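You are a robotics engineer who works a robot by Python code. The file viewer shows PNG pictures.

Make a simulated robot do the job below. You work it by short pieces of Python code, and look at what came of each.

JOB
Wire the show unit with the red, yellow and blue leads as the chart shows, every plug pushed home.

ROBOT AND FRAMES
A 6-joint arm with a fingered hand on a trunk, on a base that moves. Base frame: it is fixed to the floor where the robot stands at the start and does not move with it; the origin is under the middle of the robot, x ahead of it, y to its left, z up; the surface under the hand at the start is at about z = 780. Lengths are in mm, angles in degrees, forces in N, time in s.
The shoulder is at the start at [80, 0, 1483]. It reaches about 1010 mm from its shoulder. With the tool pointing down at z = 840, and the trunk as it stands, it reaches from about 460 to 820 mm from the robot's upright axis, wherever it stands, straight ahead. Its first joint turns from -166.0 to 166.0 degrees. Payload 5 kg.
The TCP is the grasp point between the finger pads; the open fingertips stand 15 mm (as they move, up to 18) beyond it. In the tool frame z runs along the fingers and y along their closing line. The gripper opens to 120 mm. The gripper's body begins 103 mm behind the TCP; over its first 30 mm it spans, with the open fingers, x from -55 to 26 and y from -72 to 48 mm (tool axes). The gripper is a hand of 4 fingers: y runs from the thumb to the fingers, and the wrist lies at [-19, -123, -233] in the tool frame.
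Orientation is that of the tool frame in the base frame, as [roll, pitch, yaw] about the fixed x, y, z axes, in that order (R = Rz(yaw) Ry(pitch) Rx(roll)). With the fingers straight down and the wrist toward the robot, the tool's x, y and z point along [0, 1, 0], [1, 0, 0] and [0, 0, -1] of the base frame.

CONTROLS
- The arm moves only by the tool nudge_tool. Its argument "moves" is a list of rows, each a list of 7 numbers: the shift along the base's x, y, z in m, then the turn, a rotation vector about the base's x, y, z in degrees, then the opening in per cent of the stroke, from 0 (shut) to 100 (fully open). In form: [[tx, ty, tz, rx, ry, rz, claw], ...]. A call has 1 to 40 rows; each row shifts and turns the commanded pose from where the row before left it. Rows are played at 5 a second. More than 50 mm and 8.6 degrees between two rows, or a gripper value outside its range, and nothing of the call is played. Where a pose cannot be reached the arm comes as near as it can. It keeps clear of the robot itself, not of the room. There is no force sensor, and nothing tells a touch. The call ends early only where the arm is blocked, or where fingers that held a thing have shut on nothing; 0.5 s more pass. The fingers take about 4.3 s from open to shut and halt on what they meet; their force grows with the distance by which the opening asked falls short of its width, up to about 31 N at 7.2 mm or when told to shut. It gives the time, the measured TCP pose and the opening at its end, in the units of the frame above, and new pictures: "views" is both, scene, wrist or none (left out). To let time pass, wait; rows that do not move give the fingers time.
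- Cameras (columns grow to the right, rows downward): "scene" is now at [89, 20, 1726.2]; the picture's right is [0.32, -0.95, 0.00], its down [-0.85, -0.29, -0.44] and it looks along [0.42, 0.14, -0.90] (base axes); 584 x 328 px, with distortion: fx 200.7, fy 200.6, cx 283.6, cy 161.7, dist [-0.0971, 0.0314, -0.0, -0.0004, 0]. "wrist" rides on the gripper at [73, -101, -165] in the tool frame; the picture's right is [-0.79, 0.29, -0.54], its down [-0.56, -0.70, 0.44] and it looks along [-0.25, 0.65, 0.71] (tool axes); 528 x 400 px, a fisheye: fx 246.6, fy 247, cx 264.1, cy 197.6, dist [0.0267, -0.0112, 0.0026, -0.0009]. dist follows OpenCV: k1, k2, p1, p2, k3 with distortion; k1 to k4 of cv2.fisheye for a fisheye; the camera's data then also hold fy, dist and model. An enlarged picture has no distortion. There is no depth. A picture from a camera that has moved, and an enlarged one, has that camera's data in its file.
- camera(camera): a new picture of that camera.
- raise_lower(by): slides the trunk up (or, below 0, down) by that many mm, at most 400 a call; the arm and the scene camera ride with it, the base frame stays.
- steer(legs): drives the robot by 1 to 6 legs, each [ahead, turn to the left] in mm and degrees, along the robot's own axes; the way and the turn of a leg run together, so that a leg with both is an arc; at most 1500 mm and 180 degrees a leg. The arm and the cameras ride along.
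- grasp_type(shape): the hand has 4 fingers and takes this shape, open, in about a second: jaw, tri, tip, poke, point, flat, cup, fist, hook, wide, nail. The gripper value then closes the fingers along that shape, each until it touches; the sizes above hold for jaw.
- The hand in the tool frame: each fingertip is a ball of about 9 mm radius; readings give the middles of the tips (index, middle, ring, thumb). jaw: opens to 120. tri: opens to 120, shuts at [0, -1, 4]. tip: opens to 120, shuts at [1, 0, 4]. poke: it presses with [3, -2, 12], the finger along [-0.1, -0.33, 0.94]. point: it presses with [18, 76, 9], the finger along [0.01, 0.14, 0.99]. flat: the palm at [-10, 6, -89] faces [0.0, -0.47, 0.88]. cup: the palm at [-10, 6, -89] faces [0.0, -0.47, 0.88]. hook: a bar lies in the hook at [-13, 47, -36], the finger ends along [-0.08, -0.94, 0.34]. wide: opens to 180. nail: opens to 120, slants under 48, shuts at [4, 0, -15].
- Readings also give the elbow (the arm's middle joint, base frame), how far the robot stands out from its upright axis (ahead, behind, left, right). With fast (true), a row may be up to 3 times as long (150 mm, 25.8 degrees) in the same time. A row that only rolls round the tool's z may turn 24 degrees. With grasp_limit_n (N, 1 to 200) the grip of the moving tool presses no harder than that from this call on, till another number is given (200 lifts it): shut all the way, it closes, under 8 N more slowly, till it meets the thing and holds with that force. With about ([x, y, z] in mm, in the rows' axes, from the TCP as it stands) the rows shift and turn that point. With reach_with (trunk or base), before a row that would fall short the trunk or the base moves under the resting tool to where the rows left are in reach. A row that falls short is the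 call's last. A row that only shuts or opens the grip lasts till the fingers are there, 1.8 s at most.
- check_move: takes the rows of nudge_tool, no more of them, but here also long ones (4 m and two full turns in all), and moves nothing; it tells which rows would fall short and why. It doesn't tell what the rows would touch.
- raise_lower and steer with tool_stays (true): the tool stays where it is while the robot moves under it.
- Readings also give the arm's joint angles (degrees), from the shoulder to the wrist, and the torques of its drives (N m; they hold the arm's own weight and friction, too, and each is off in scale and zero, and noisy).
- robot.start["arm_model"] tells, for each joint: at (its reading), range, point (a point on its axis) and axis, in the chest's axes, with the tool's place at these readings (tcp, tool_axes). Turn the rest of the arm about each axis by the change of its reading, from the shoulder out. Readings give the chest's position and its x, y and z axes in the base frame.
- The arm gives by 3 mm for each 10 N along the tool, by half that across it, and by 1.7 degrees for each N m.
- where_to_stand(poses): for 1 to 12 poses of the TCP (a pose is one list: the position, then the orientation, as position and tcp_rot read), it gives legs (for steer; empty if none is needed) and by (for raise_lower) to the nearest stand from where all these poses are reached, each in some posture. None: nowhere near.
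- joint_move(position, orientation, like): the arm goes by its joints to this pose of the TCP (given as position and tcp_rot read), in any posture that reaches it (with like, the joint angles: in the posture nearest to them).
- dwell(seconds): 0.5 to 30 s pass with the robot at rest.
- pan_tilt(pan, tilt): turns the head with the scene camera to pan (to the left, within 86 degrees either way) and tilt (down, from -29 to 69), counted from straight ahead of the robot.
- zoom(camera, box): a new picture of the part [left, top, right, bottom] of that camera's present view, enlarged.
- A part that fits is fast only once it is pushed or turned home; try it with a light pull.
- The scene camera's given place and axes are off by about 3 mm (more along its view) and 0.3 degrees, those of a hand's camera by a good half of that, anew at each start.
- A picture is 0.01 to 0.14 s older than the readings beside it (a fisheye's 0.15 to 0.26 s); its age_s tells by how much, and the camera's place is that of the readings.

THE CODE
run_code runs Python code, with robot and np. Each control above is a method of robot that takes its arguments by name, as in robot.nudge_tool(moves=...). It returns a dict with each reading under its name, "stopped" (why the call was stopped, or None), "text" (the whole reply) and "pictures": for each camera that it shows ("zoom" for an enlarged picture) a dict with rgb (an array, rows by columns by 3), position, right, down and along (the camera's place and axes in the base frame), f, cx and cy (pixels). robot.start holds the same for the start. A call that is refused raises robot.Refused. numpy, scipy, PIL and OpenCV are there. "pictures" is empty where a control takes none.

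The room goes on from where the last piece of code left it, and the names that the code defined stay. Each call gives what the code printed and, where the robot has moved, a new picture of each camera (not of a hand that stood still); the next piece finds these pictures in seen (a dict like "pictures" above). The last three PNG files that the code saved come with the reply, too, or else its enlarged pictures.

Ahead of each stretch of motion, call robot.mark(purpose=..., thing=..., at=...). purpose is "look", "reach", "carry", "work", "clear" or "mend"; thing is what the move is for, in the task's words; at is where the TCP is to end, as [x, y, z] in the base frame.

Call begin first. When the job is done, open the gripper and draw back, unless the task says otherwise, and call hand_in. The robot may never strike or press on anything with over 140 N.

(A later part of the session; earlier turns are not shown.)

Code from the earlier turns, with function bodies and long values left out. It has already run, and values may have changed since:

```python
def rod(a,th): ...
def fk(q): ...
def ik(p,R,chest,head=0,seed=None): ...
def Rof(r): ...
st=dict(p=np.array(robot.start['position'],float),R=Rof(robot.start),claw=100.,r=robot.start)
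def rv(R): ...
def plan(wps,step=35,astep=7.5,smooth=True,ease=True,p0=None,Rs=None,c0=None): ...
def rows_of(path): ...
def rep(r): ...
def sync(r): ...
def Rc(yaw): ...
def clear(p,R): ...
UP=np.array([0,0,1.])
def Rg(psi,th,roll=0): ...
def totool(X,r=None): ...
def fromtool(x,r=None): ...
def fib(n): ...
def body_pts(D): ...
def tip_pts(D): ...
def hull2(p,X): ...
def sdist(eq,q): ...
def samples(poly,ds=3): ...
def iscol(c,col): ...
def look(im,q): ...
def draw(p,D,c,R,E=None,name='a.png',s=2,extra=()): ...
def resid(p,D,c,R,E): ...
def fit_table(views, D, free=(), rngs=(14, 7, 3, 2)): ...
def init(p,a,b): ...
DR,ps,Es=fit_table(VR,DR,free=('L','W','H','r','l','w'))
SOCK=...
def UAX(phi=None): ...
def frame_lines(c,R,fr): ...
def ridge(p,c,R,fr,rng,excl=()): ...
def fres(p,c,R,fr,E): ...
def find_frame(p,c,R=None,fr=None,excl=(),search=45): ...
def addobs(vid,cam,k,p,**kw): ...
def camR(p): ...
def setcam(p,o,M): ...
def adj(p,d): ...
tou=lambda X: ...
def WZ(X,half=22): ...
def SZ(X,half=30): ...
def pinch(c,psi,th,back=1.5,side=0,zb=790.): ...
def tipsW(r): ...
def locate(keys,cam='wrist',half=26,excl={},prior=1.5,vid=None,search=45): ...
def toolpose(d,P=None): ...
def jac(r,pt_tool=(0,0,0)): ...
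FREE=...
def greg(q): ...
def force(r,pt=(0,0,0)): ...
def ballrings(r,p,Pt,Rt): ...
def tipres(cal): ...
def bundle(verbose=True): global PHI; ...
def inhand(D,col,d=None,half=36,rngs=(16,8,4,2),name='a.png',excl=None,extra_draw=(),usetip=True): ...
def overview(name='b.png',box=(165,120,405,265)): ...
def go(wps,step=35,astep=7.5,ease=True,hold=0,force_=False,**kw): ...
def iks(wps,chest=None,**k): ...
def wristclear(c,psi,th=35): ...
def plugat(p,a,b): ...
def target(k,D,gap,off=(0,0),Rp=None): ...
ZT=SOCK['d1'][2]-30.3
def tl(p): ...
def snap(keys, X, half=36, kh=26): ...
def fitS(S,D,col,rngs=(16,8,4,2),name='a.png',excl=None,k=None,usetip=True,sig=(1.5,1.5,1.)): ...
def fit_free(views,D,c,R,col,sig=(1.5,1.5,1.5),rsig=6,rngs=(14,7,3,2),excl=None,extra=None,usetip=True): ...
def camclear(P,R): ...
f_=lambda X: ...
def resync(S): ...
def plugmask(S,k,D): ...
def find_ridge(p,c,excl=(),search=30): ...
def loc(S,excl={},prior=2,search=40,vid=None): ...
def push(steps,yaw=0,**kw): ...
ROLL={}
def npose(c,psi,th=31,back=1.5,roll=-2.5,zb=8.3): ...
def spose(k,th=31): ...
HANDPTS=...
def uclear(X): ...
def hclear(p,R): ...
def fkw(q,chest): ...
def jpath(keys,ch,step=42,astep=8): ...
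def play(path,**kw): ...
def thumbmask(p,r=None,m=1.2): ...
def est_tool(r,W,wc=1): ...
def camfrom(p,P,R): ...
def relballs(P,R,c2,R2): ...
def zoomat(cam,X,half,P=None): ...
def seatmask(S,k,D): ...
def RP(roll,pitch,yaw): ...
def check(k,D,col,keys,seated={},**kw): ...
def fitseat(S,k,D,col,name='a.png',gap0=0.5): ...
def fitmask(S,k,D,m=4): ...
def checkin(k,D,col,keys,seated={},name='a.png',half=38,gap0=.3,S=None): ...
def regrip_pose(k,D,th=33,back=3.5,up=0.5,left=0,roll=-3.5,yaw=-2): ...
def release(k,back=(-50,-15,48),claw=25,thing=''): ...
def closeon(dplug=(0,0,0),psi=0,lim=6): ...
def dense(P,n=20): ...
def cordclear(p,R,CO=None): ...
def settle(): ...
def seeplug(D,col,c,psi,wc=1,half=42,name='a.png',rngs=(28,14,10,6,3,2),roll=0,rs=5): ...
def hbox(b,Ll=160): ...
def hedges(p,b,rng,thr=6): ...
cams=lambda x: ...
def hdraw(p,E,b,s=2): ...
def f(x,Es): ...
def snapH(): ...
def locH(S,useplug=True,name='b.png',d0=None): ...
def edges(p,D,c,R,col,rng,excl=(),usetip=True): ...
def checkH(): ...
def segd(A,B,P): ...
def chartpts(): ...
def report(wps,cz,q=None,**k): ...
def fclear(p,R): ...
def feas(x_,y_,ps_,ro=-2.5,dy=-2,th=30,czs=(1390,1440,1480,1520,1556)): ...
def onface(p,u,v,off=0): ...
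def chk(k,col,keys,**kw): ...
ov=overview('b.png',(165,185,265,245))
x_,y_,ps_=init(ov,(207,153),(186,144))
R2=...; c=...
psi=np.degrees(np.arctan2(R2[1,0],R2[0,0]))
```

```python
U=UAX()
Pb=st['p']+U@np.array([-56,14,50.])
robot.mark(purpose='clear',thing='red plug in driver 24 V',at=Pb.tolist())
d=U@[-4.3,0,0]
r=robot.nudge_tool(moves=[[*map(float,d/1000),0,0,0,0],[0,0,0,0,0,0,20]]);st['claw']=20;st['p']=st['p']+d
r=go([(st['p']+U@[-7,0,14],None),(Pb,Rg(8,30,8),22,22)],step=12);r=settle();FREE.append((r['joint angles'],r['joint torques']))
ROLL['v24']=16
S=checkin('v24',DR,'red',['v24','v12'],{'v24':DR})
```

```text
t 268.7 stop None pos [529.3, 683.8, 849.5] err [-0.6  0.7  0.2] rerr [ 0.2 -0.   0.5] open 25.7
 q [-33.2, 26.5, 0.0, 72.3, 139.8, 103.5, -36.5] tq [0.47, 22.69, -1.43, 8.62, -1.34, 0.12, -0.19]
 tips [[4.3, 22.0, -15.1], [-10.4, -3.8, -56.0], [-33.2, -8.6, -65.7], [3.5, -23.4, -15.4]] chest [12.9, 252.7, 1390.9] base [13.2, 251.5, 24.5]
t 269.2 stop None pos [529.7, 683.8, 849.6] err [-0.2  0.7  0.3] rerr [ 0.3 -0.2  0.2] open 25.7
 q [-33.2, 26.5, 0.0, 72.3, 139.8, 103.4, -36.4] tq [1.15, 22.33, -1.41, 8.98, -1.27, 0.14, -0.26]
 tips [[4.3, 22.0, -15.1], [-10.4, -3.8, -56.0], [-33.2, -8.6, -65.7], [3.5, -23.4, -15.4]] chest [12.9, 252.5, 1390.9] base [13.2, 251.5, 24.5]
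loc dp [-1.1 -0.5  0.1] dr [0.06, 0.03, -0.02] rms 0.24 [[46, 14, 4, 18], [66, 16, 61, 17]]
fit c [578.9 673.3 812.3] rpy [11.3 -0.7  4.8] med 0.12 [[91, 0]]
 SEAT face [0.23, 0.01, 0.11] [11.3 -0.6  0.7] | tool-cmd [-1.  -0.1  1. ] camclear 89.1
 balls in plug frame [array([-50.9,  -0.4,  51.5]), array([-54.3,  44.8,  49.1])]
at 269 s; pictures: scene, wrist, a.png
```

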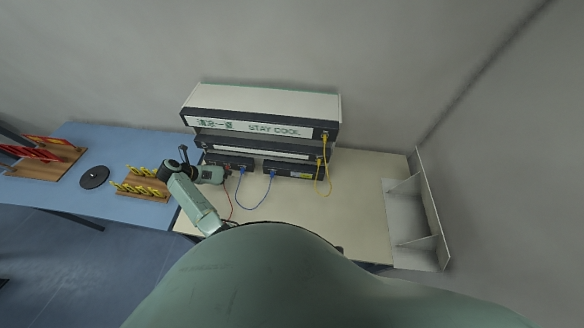

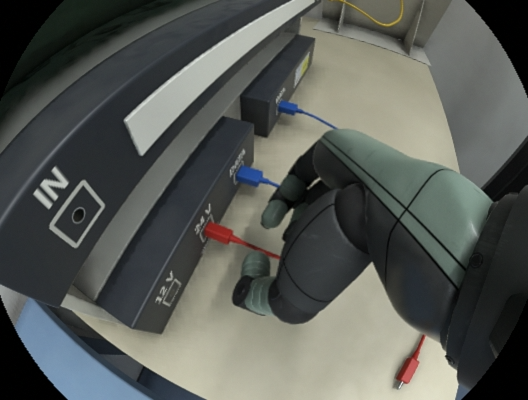

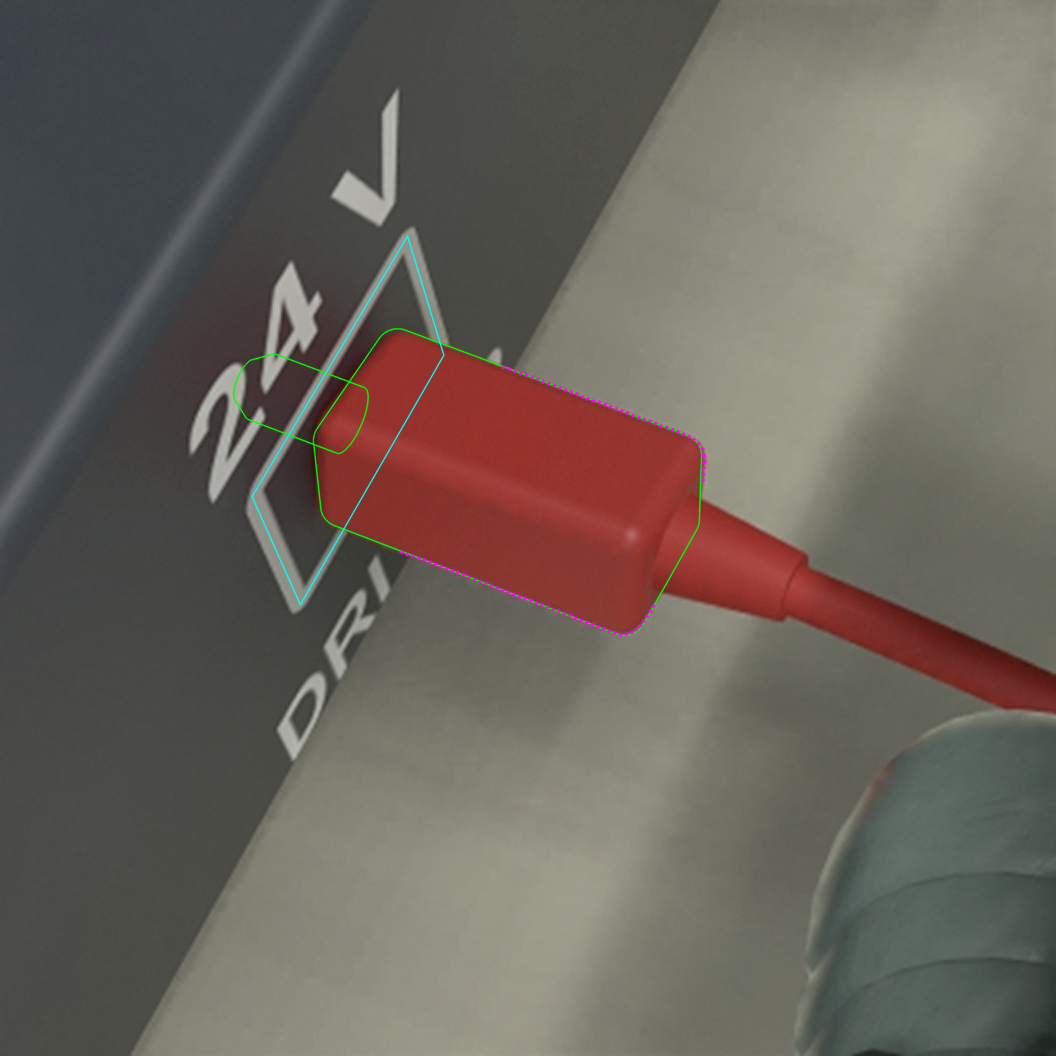

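```python
wr=adj(zoomat('wrist',c,40,S['W']),S['d']);c,R2,Es=fit_free([wr],DR,c,rod(UP,psi),'red',sig=(6,6,.3),rsig=np.array([6,2.5,8]),rngs=(40,28,14,8,4,3,2),usetip=False);draw(wr,DR,c,R2,Es[0],'b.png');psi=np.degrees(np.arctan2(R2[1,0],R2[0,0]))
assert len(Es[0][0])>50
Pg,Rgp=npose(c,psi-2,th=29,roll=-2.5,zb=7.5,back=4)
wps=[([420,712,865],Rg(42,29,0),23),(Pg+[6,0,50],Rg(psi-5,29,-2.5),23),(Pg+[0,0,22],Rgp,23,20)]
q=report(wps,1390)
robot.mark(purpose='reach',thing='other plug of the red lead',at=Pg.tolist())
r=go(wps);r=settle();FREE.append((r['joint angles'],r['joint torques']))
P,R,c2,R2,psi2=seeplug(DR,'red',c,psi,wc=1,rs=3);relballs(P,R,c2,R2)
```

```text
fit c [332.8 726.8 788. ] rpy [ 1.1 -0.6 76.4] med 0.02 [[89, 0]]
[522. 685. 850.] [-34.  26.  74. 139. 104. -38.] 0 hand-loop (380, 2) fore 353 elb 309 unit 55 chart 743
[508. 689. 852.] [-36.  23.  77. 138. 103. -42.] 0 hand-loop (385, 2) fore 356 elb 311 unit 68 chart 749
[486. 695. 856.] [-38.  20.  82. 136. 102. -47.] 0 hand-loop (391, 3) fore 359 elb 313 unit 87 chart 759
[465. 700. 859.] [-41.  17.  87. 135. 101. -52.] 0 hand-loop (397, 3) fore 362 elb 315 unit 104 chart 762
[444. 706. 862.] [-43.  15.  91. 134. 100. -57.] 0 hand-loop (402, 4) fore 364 elb 317 unit 119 chart 763
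[422. 711. 865.] [-45.  12.  94. 134.  98. -62.] 0 hand-loop (407, 4) fore 366 elb 318 unit 135 chart 765
[404. 715. 857.] [-47.   9.  97. 134.  95. -65.] 0 hand-loop (409, 4) fore 365 elb 317 unit 148 chart 763
[386. 718. 847.] [-49.   6.  99. 135.  90. -68.] 0 hand-loop (412, 4) fore 364 elb 315 unit 161 chart 761
[367. 722. 838.] [-50.   3. 101. 136.  86. -71.] 0 hand-loop (416, 4) fore 362 elb 314 unit 174 chart 761
[349. 725. 829.] [-51.   0. 102. 137.  81. -75.] 0 hand-loop (421, 4) fore 361 elb 313 unit 188 chart 762
[338. 727. 815.] [-52.  -2. 102. 138.  77. -76.] 0 hand-loop (425, 4) fore 360 elb 312 unit 196 chart 761
[336. 727. 803.] [-52.  -2. 100. 138.  75. -76.] 0 hand-loop (427, 4) fore 360 elb 312 unit 198 chart 758
[334. 727. 797.] [-52.  -3. 100. 138.  74. -75.] 0 hand-loop (428, 4) fore 359 elb 311 unit 199 chart 757
t 272.3 stop None pos [333.9, 727.8, 797.5] err [-0.6  1.2  1. ] rerr [-0.   0.2  0.3] open 26.5
 q [-51.3, -2.5, 0.0, 99.9, 138.3, 73.4, -75.9] tq [0.29, 11.45, -1.68, 9.71, -1.3, -0.47, -0.35]
 tips [[4.0, 23.3, -14.1], [-10.4, -3.8, -56.0], [-33.2, -8.6, -65.7], [3.2, -23.6, -16.8]] chest [12.9, 252.1, 1390.9] base [13.2, 251.5, 24.5]
t 272.8 stop None pos [334.0, 727.9, 797.5] err [-0.5  1.3  1. ] rerr [-0.   0.2  0.3] open 26.5
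 q [-51.3, -2.5, 0.0, 99.9, 138.3, 73.5, -76.0] tq [-0.08, 11.57, -1.4, 10.08, -1.26, -0.72, -0.31]
 tips [[4.0, 23.3, -14.1], [-10.4, -3.8, -56.0], [-33.2, -8.6, -65.7], [3.2, -23.6, -16.8]] chest [12.9, 252.3, 1390.9] base [13.2, 251.5, 24.5]
fit c [331.2 725.9 787.8] rpy [-0.6  1.  76. ] med 0.02 [[94, 0]]
 tool-cmd [-0.   0.3  0.9]
 balls in plug frame [array([ -2.6, -25.8,  24.5]), array([-3.4, 21.2, 25. ])]
at 273 s; pictures: scene, wrist, b.png, a.png
```

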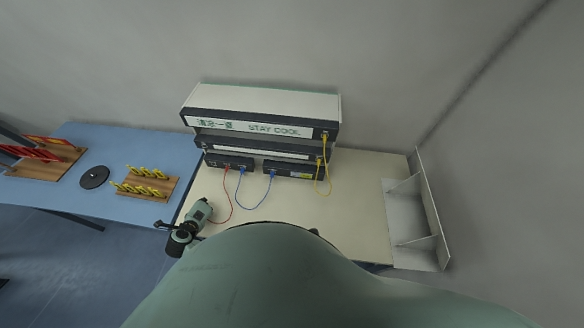

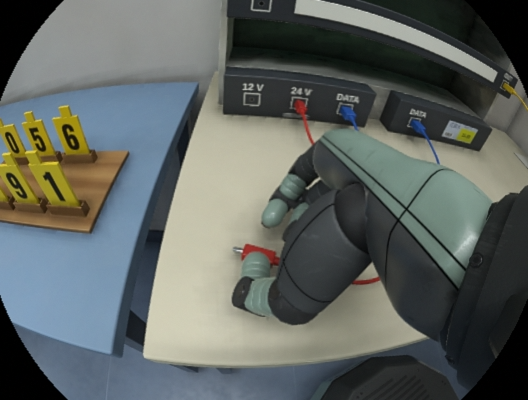

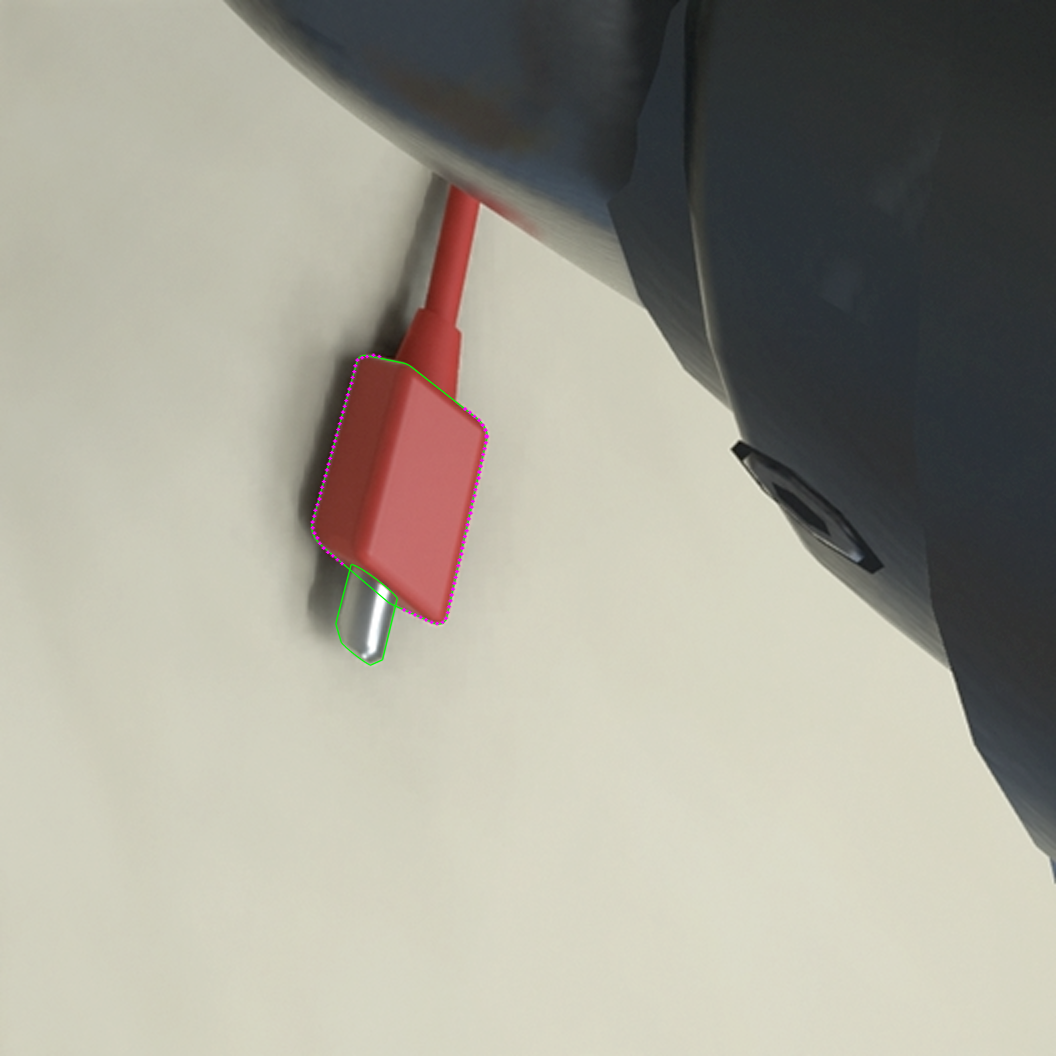

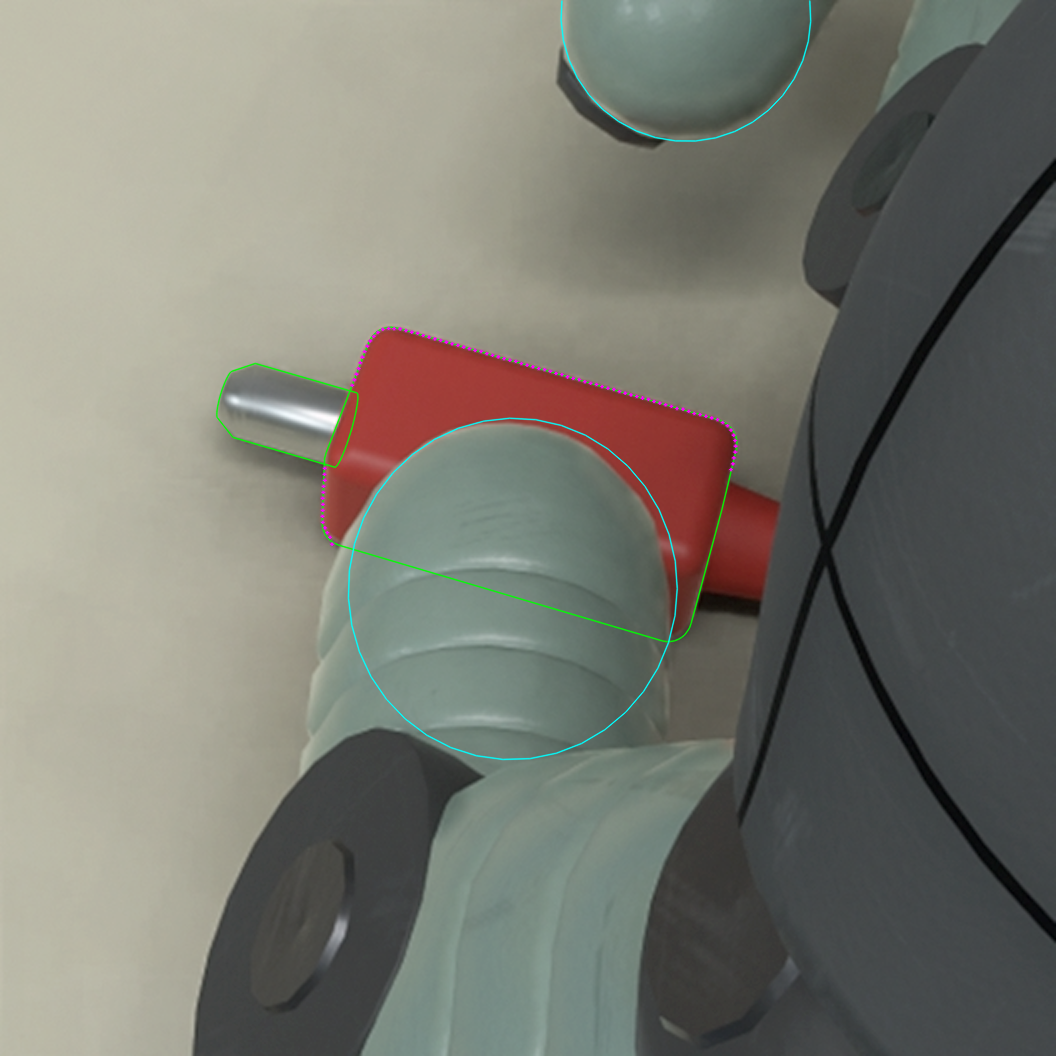

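```python
st['p'],st['R']=P,R
c=np.r_[c2[:2],ZT+6];psi=psi2
Pg,Rgp=npose(c,psi-2.5,th=29,roll=-3.5,zb=7.5,back=4)
r=go([(Pg+[0,0,8],Rgp,22),(Pg,Rgp,21)],step=12);r=settle();print(force(r,(2,0,-3)))
P,R,c2,R2,psi2=seeplug(DR,'red',c,psi,wc=0,rs=2);relballs(P,R,c2,rod(UP,psi2))
```

```text
t 273.6 stop None pos [333.2, 726.0, 775.8] err [0.1 0.4 1.2] rerr [0.1 0.3 0.3] open 26.1
 q [-52.2, -2.4, 0.0, 95.6, 136.0, 71.6, -71.6] tq [1.29, 9.6, -1.47, 8.26, -0.9, -0.15, -0.4]
 tips [[4.5, 22.3, -14.1], [-10.4, -3.8, -56.0], [-33.2, -8.6, -65.7], [4.2, -22.0, -17.0]] chest [12.8, 251.3, 1391.2] base [13.2, 251.5, 24.5]
t 274.1 stop None pos [333.2, 726.0, 775.9] err [0.1 0.4 1.3] rerr [0.1 0.3 0.2] open 25.9
 q [-52.2, -2.4, 0.0, 95.7, 136.1, 71.6, -71.7] tq [0.42, 9.89, -1.33, 8.27, -0.78, -0.13, -0.58]
 tips [[4.5, 22.3, -14.1], [-10.4, -3.8, -56.0], [-33.2, -8.6, -65.7], [4.2, -22.0, -17.0]] chest [12.9, 251.5, 1391.2] base [13.2, 251.5, 24.5]
(array([0.9, 0.5, 3.6]), array([8.]), [0.0, -1.72, -1.73, 0.58, 0.4, -0.28], np.float64(0.76))
fit c [332.3 726.9 788.1] rpy [-1.3  1.2 75.8] med 0.22 [[137, 0]]
 tool-cmd [-0.2  0.9  2.1]
 balls in plug frame [array([ -4. , -21.9,   4.3]), array([-4. , 22.5,  4.3])]
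at 274 s; pictures: scene, wrist, a.png
```

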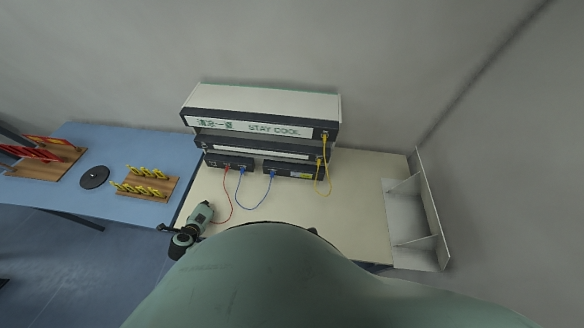

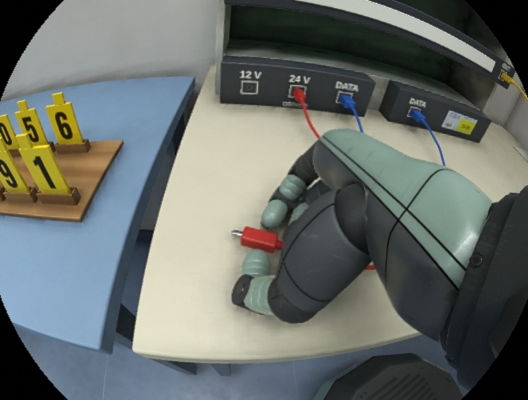

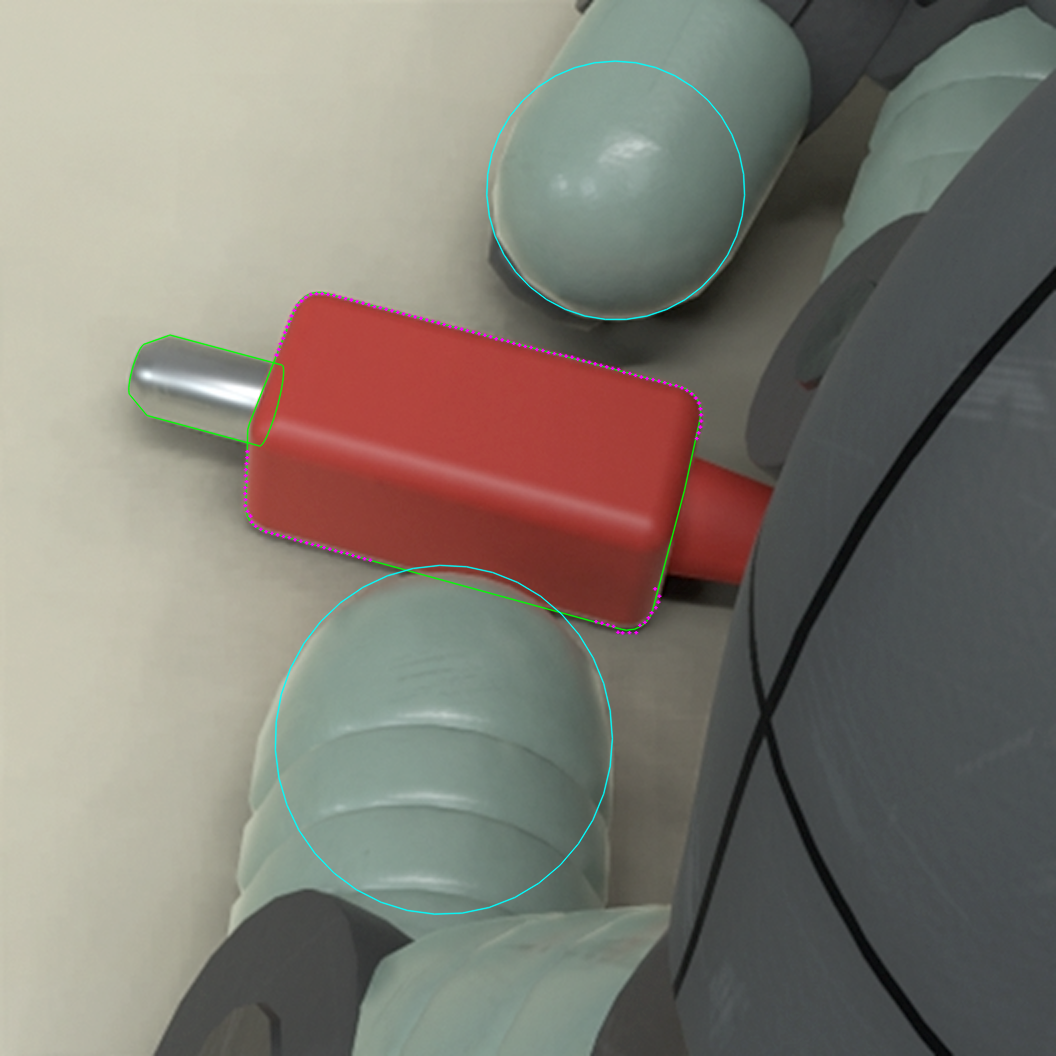

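```python
c=np.r_[c2[:2],ZT+6];psi=psi2
r=closeon((0,-2,-.6),psi);r=settle()
P,R,c2,R2,psi2=seeplug(DR,'red',c,psi,wc=0,rs=3);relballs(P,R,c2,R2)
G=dict(c=R.T@(c2-P),R=R.T@R2,up=3);print(G['c'],rv(Rg(0,29,0)@G['R']))
RpL=RP(2,0,0);P1,R1=target('lbin',DR,14,Rp=RpL);P0,_=target('lbin',DR,50,(0,-5),Rp=RpL);Ph,Rh=target('lbin',DR,-9.3,Rp=RpL)
wps=[(st['p']+[0,0,20],None,None,10),([365,745,850],Rg(52,30,-2)),([440,752,915],Rg(24,30,0)),(P0,R1),(P1,R1,None,18)]
q=report(wps,1390);print([round(uclear(Ph+Rh@np.array(x))-rr) for x,rr in HANDPTS])
```

```text
t 275.8 stop None pos [334.7, 726.3, 774.7] err [-0.3  1.2  0.7] rerr [0.1 0.3 0.2] open 9.3
 q [-51.9, -2.3, 0.0, 95.3, 136.1, 71.3, -71.7] tq [0.72, 9.44, -1.87, 8.86, -1.23, -0.07, -0.29]
 tips [[5.1, 10.4, -14.9], [-11.6, -4.8, -60.4], [-32.9, -7.9, -71.1], [4.0, -16.9, -17.8]] chest [12.9, 251.7, 1391.1] base [13.2, 251.5, 24.5]
(array([-0.5,  1.1,  1.9]), array([4.6]), [0.3, -2.22, -1.14, 0.13, 0.46, 0.01], np.float64(0.76))
t 276.3 stop None pos [334.8, 726.2, 774.8] err [-0.2  1.1  0.8] rerr [0.1 0.3 0.2] open 7.6
 q [-51.9, -2.3, 0.0, 95.4, 136.1, 71.3, -71.7] tq [1.42, 9.91, -1.74, 8.11, -1.03, -0.18, -0.4]
 tips [[6.6, 10.0, -14.2], [-10.2, -3.5, -67.2], [-33.5, -7.5, -75.1], [4.0, -16.9, -17.8]] chest [12.9, 251.6, 1391.1] base [13.2, 251.5, 24.5]
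fit c [329.4 727.2 787.8] rpy [-2.4  2.3 78.3] med 0.24 [[100, 0]]
 tool-cmd [-0.1  1.   0.5]
 balls in plug frame [array([ -1.9, -14.8,   2.1]), array([-3.7, 12.4,  3.6])]
[  6.2  -4.9 -12.2] [0.6 2.1 4.7]
[335. 725. 777.] [-52.  -2.  96. 136.  72. -72.] 0 hand-loop (430, 4) fore 360 elb 312 unit 200 chart 757
[335. 725. 784.] [-52.  -2.  97. 136.  73. -72.] 0 hand-loop (429, 4) fore 360 elb 312 unit 200 chart 758
[335. 725. 794.] [-52.  -2.  99. 136.  74. -74.] 0 hand-loop (428, 4) fore 360 elb 312 unit 200 chart 759
[346. 732. 814.] [-53.   2.  98. 135.  82. -69.] 0 hand-loop (432, 4) fore 364 elb 315 unit 193 chart 768
[356. 739. 833.] [-53.   6.  96. 133.  88. -66.] 0 hand-loop (439, 4) fore 371 elb 321 unit 187 chart 779
[367. 745. 852.] [-53.  10.  94. 132.  95. -62.] 0 hand-loop (447, 4) fore 379 elb 329 unit 181 chart 791
[387. 747. 869.] [-51.  14.  91. 132. 100. -59.] 0 hand-loop (450, 4) fore 386 elb 335 unit 167 chart 800
[407. 749. 886.] [-50.  19.  87. 131. 104. -56.] 0 hand-loop (455, 4) fore 393 elb 342 unit 153 chart 810
[427. 751. 903.] [-48.  24.  83. 131. 109. -52.] 0 hand-loop (458, 2) fore 400 elb 350 unit 139 chart 822
[447. 751. 918.] [-46.  28.  78. 131. 112. -48.] 0 hand-loop (455, 2) fore 407 elb 356 unit 122 chart 832
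[470. 747. 926.] [-43.  33.  72. 132. 114. -43.] 0 hand-loop (449, 2) fore 411 elb 359 unit 102 chart 829
[492. 743. 934.] [-41.  37.  65. 133. 115. -37.] 4 hand-loop (444, 2) fore 413 elb 361 unit 83 chart 825
[515. 740. 942.] [-39.  43.  56. 135. 115. -30.] 8 hand-loop (441, 2) fore 412 elb 363 unit 59 chart 821
[533. 741. 944.] [-37.  44.  54. 135. 115. -30.] 0 hand-loop (441, 2) fore 411 elb 362 unit 42 chart 821
[545. 742. 946.] [-36.  46.  51. 136. 114. -30.] 0 hand-loop (441, 2) fore 409 elb 361 unit 29 chart 820
[551. 742. 947.] [-36.  47.  50. 136. 113. -30.] 0 hand-loop (441, 2) fore 408 elb 361 unit 23 chart 820
[4, 0, 20, 52, 80, 38, 10, 29, 57, 47, 73, 99, 35, 62]
at 276 s; pictures: scene, wrist, a.png
```

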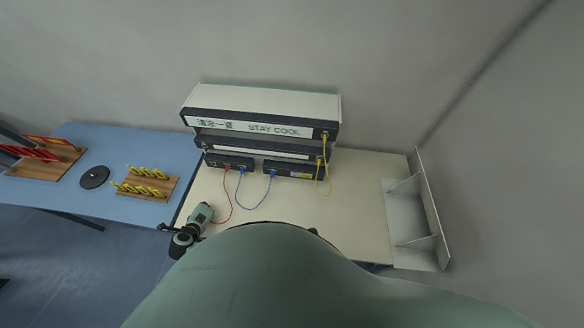

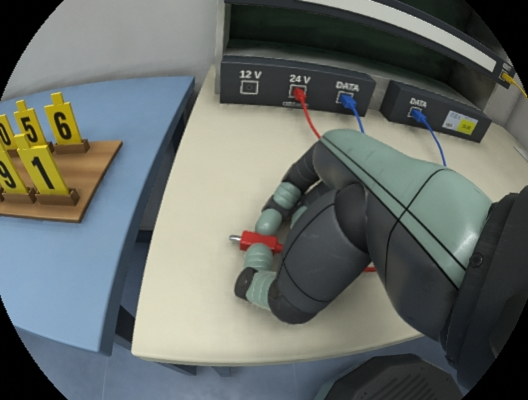

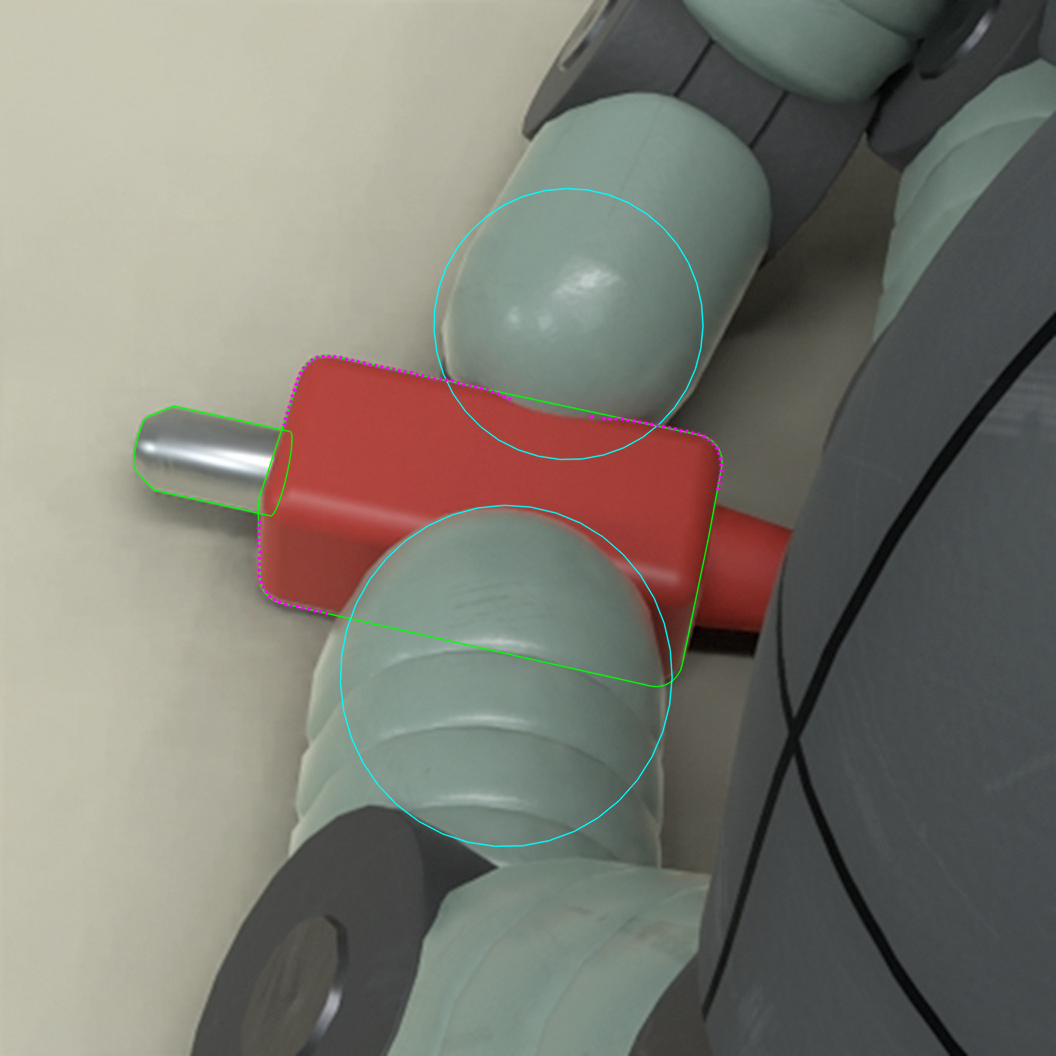

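```python
st['p'],st['R']=P,R
RpL=RP(2,0,.5);P1,R1=target('lbin',DR,13,Rp=RpL);P0,R0_=target('lbin',DR,50,(3,-5),Rp=RP(2,-2,7))
wps=[(st['p']+[0,0,20],None,None,10),([365,748,850],Rg(52,30,-2)),([440,756,915],Rg(26,32,0)),(P0,R0_),(P1,R1,None,18)]
robot.mark(purpose='carry',thing='red lead plug to light bar IN',at=P1.tolist())
r=go(wps,step=30,grasp_limit_n=22);r=settle();FREE.append((r['joint angles'],r['joint torques']))
S=snap(['lbin','v12'],SOCK['lbin']-UAX()[:,0]*24,44,kh=24); loc(S); fitS(S,DR,'red',k='lbin',excl=[[thumbmask(S['plug'])]],usetip=False,rngs=(28,16,8,4,2))
relballs(S['Pt'],S['Rt'],S['c'],S['R'])
ov=overview('b.png',(150,125,290,235))
```

```text
t 279.9 stop None pos [554.9, 740.4, 944.8] err [ 2.9 -1.7 -1.9] rerr [-0.4 -0.1  0.1] open 6.4
 q [-35.4, 46.5, 0.0, 49.7, 135.3, 112.3, -30.8] tq [0.55, 28.48, -2.31, 9.01, -1.33, 0.42, -0.43]
 tips [[5.0, 10.4, -13.1], [-11.5, -2.8, -69.8], [-33.3, -4.8, -78.3], [4.2, -16.9, -17.5]] chest [13.0, 251.3, 1391.5] base [13.2, 251.5, 24.5]
t 280.4 stop None pos [554.7, 740.4, 944.5] err [ 2.7 -1.7 -2.2] rerr [-0.4 -0.1  0.2] open 6.4
 q [-35.5, 46.4, 0.0, 49.9, 135.3, 112.2, -30.9] tq [0.68, 27.89, -1.7, 8.85, -1.38, 0.49, -0.3]
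 tips [[5.0, 10.4, -13.1], [-11.5, -2.8, -69.8], [-33.3, -4.8, -78.3], [4.2, -16.9, -17.5]] chest [12.9, 251.3, 1391.5] base [13.2, 251.5, 24.5]
loc dp [ 0.4 -0.7 -0.2] dr [0.15, 0.1, 0.01] rms 5.66 [[57, 28, 54, 27], [14, 10, 40, 8]]
fit c [552.7 744.4 958.4] rpy [-1.  -2.3  4.3] med 0.24 [[84, 0]]
 in tool [  5.9  -4.5 -11.5] change [ 0.1 -0.4 -0.8] [-2.6 -2.3 -0.4] | tool-cmd [ 1.4 -2.1 -1.3] [-0.4  0.   0. ]
 TIP (in,left,up) [-11.49, -2.53, -1.22] face [-20.78, -2.56, -1.59] roll,pitch,yaw [-1.  -2.3  0.1]
 balls in plug frame [array([ -2.7, -14.8,   0.5]), array([-3.4, 12.5,  4.9])]
at 280 s; pictures: scene, wrist, a.png, b.png
```

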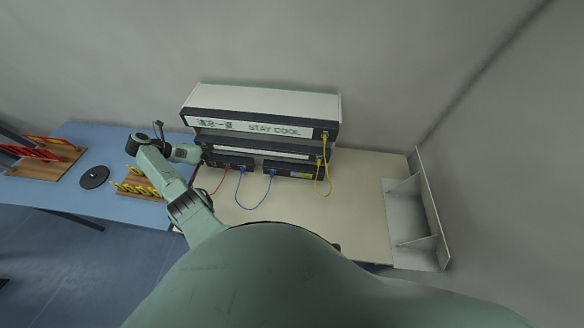

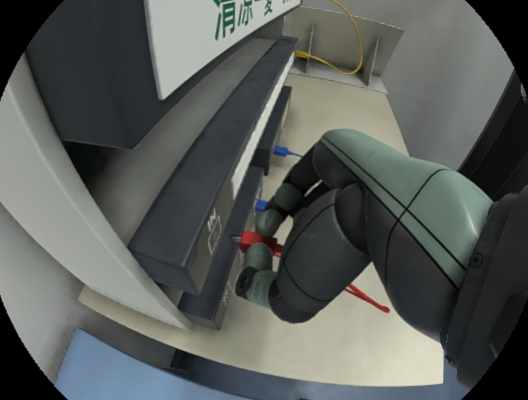

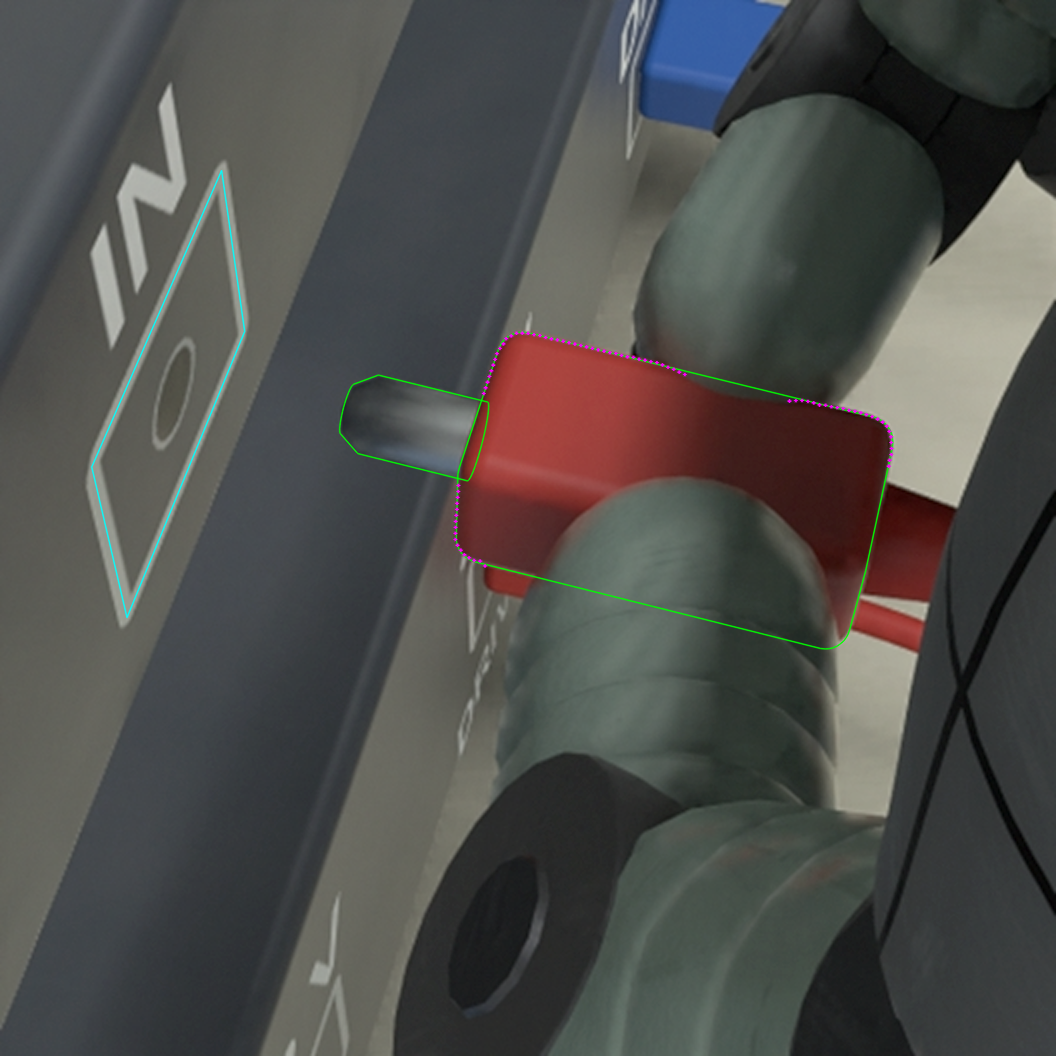

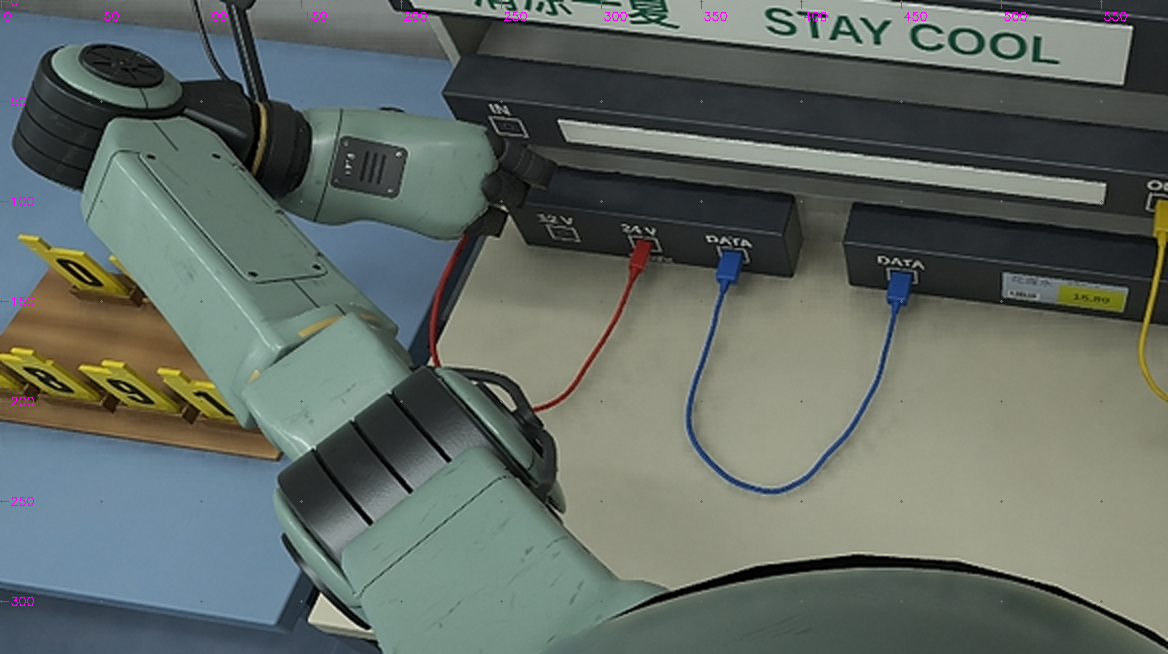

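```python
del S['ks']['v12'];loc(S);fitS(S,DR,'red',k='lbin',excl=[[thumbmask(S['plug'])]],usetip=False,rngs=(8,4,2));resync(S)
RpL=RP(-1,-.8,-.7);P2,R2_=target('lbin',DR,2,Rp=RpL);Ph,Rh=target('lbin',DR,-9.3,Rp=RpL)
robot.mark(purpose='work',thing='red plug into light bar IN',at=Ph.tolist())
r=go([(P2,R2_)],step=8,grasp_limit_n=29);r=settle();FREE.append((r['joint angles'],r['joint torques']))
S=check('lbin',DR,'red',['lbin'],usetip=False)
```

```text
loc dp [ 0.3 -0.7 -0.3] dr [0.13, 0.08, -0.0] rms 0.17 [[57, 28, 54, 27]]
fit c [552.8 744.2 958.1] rpy [-3.  -3.6  5.1] med 0.24 [[84, 0]]
 in tool [  5.8  -4.3 -11.2] change [ 0.1 -0.2 -0.2] [-2.  -1.3  0.8] | tool-cmd [ 1.4 -2.1 -1.4] [-0.4 -0.   0. ]
 TIP (in,left,up) [-11.43, -2.44, -0.99] face [-20.71, -2.59, -1.57] roll,pitch,yaw [-3.  -3.6  0.9]
t 281.2 stop None pos [560.7, 745.3, 946.3] err [-1.3  1.  -1. ] rerr [0.1 0.1 0. ] open 5.7
 q [-33.9, 49.2, 0.0, 46.6, 139.3, 112.2, -29.9] tq [-0.11, 28.67, -1.41, 8.79, -1.24, 0.58, -0.33]
 tips [[5.0, 10.4, -13.1], [-11.5, -2.8, -69.8], [-33.3, -4.8, -78.3], [4.2, -16.9, -17.5]] chest [12.7, 251.5, 1391.5] base [13.2, 251.5, 24.5]
t 281.8 stop None pos [560.3, 745.3, 946.6] err [-1.7  1.  -0.7] rerr [ 0.2 -0.1  0. ] open 5.7
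 q [-33.9, 49.1, 0.0, 46.8, 139.3, 112.2, -30.0] tq [0.35, 28.46, -1.58, 9.2, -1.33, 0.5, -0.34]
 tips [[5.0, 10.4, -13.1], [-11.5, -2.8, -69.8], [-33.3, -4.8, -78.3], [4.2, -16.9, -17.5]] chest [12.8, 251.3, 1391.5] base [13.2, 251.5, 24.5]
loc dp [-0.2 -0.3 -0.1] dr [0.01, 0.07, 0.01] rms 0.22 [[57, 26, 18, 23]]
fit c [561.4 747.7 960.2] rpy [-1.2 -0.9  2.8] med 0.24 [[103, 0]]
 in tool [  6.1  -4.4 -11.2] change [0.3 0.1 0.1] [-0.4 -0.2 -0.4] | tool-cmd [-0.9 -0.3 -0.1] [ 0.2  0.1 -0.2]
 TIP (in,left,up) [-2.56, -0.47, 0.11] face [-11.86, -0.26, -0.04] roll,pitch,yaw [-1.2 -0.9 -1.3]
 camclear 28.8
at 282 s; pictures: scene, wrist, a.png
```

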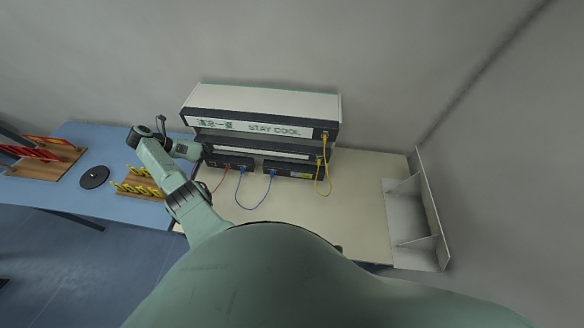

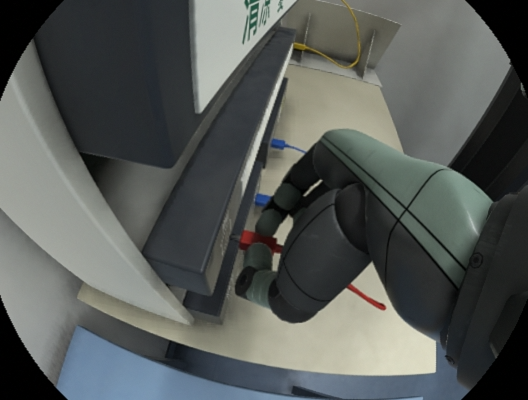

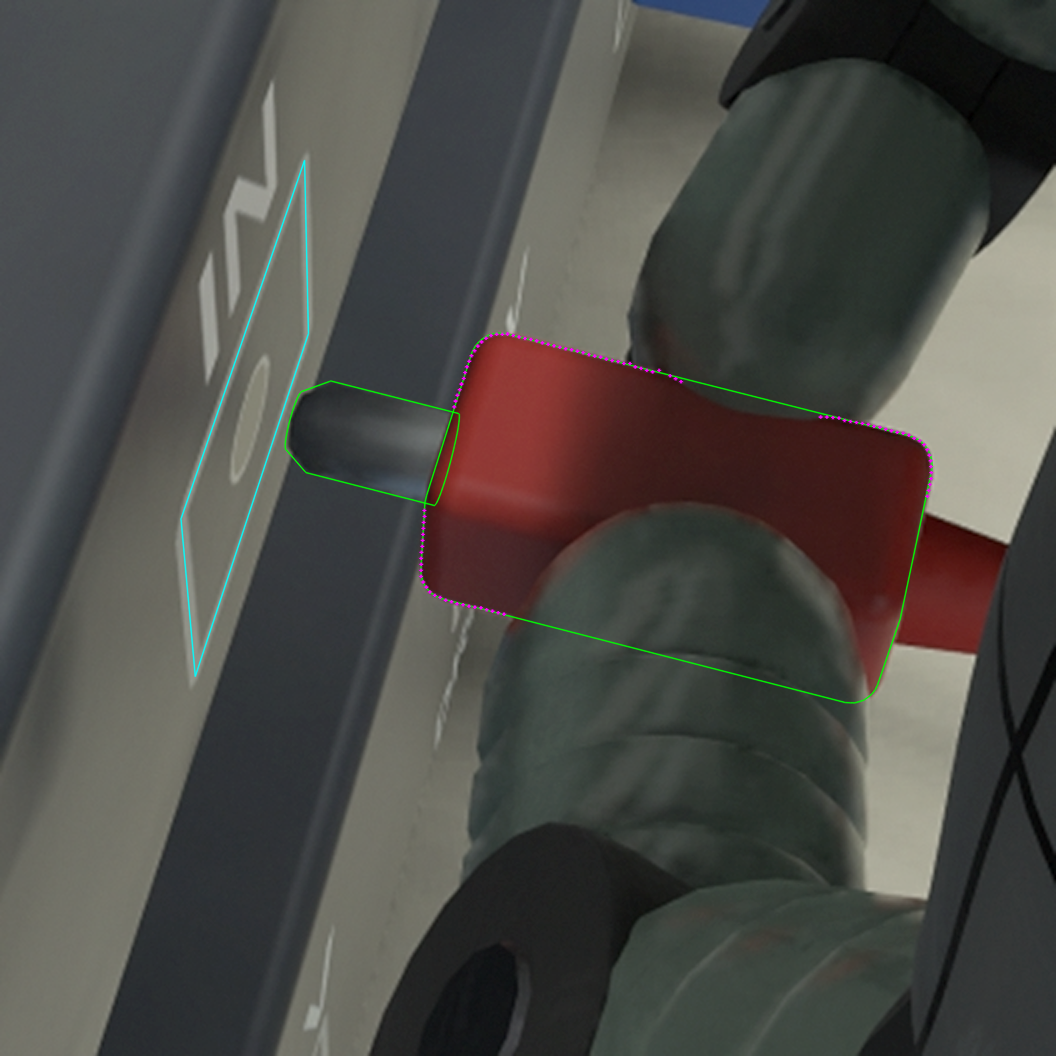

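```python
r=push([(2,.4,0),(3,0,0),(3.5,0,0)])
S=chk('lbin','red',['lbin'])
```

```text
t 282.8 stop None pos [568.9, 746.9, 947.5] err [-1.5  1.6  0.2] rerr [ 0.2 -0.1  0.1] open 5.2
 q [-33.5, 50.5, 0.0, 44.3, 139.5, 111.0, -29.6] tq [2.02, 30.1, -1.52, 9.62, -1.86, -0.29, -0.25]
 tips [[5.0, 10.4, -13.1], [-11.5, -2.8, -69.8], [-33.3, -4.8, -78.3], [4.2, -16.5, -16.8]] chest [12.0, 251.8, 1390.6] base [13.1, 251.5, 24.5]
 F(in,left,up) [-4.3 -0.6 -0.2] (array([1.9]), [1.6, 1.03, 1.08, -0.6, -0.85, 0.06], np.float64(0.75))
t 283.5 stop None pos [569.0, 746.5, 947.4] err [-1.4  1.2  0.1] rerr [ 0.2 -0.1  0. ] open 4.7
 q [-33.5, 50.4, 0.0, 44.4, 139.5, 111.0, -29.6] tq [1.85, 30.62, -1.38, 9.46, -1.92, -0.45, -0.24]
 tips [[5.9, 10.5, -14.5], [-11.5, -2.8, -69.8], [-33.3, -4.8, -78.3], [4.2, -15.0, -16.9]] chest [12.0, 251.8, 1390.6] base [13.2, 251.5, 24.5]
 F [-4.8 -1.  -0.3]
loc dp [ 0.5 -0.7 -1.1] dr [0.05, -0.02, 0.04] rms 0.23 [[32, 24, 0, 19]]
fit c [567.7 748.3 961.3] rpy [-1.4  0.1  4.4] med 0.26 [[95, 0]]
 in tool [  5.9  -3.6 -11.5] change [-0.4 -0.8  0.1] [-0.3  1.   1.5] | tool-cmd [-2.6  0.3  0.9] [ 0.3  0.1 -0.1]
 TIP (in,left,up) [3.73, 0.34, 0.77] face [-5.57, 0.3, 0.79] roll,pitch,yaw [-1.4  0.1  0.2]
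 camclear 22.4
at 284 s; pictures: scene, wrist, a.png
```

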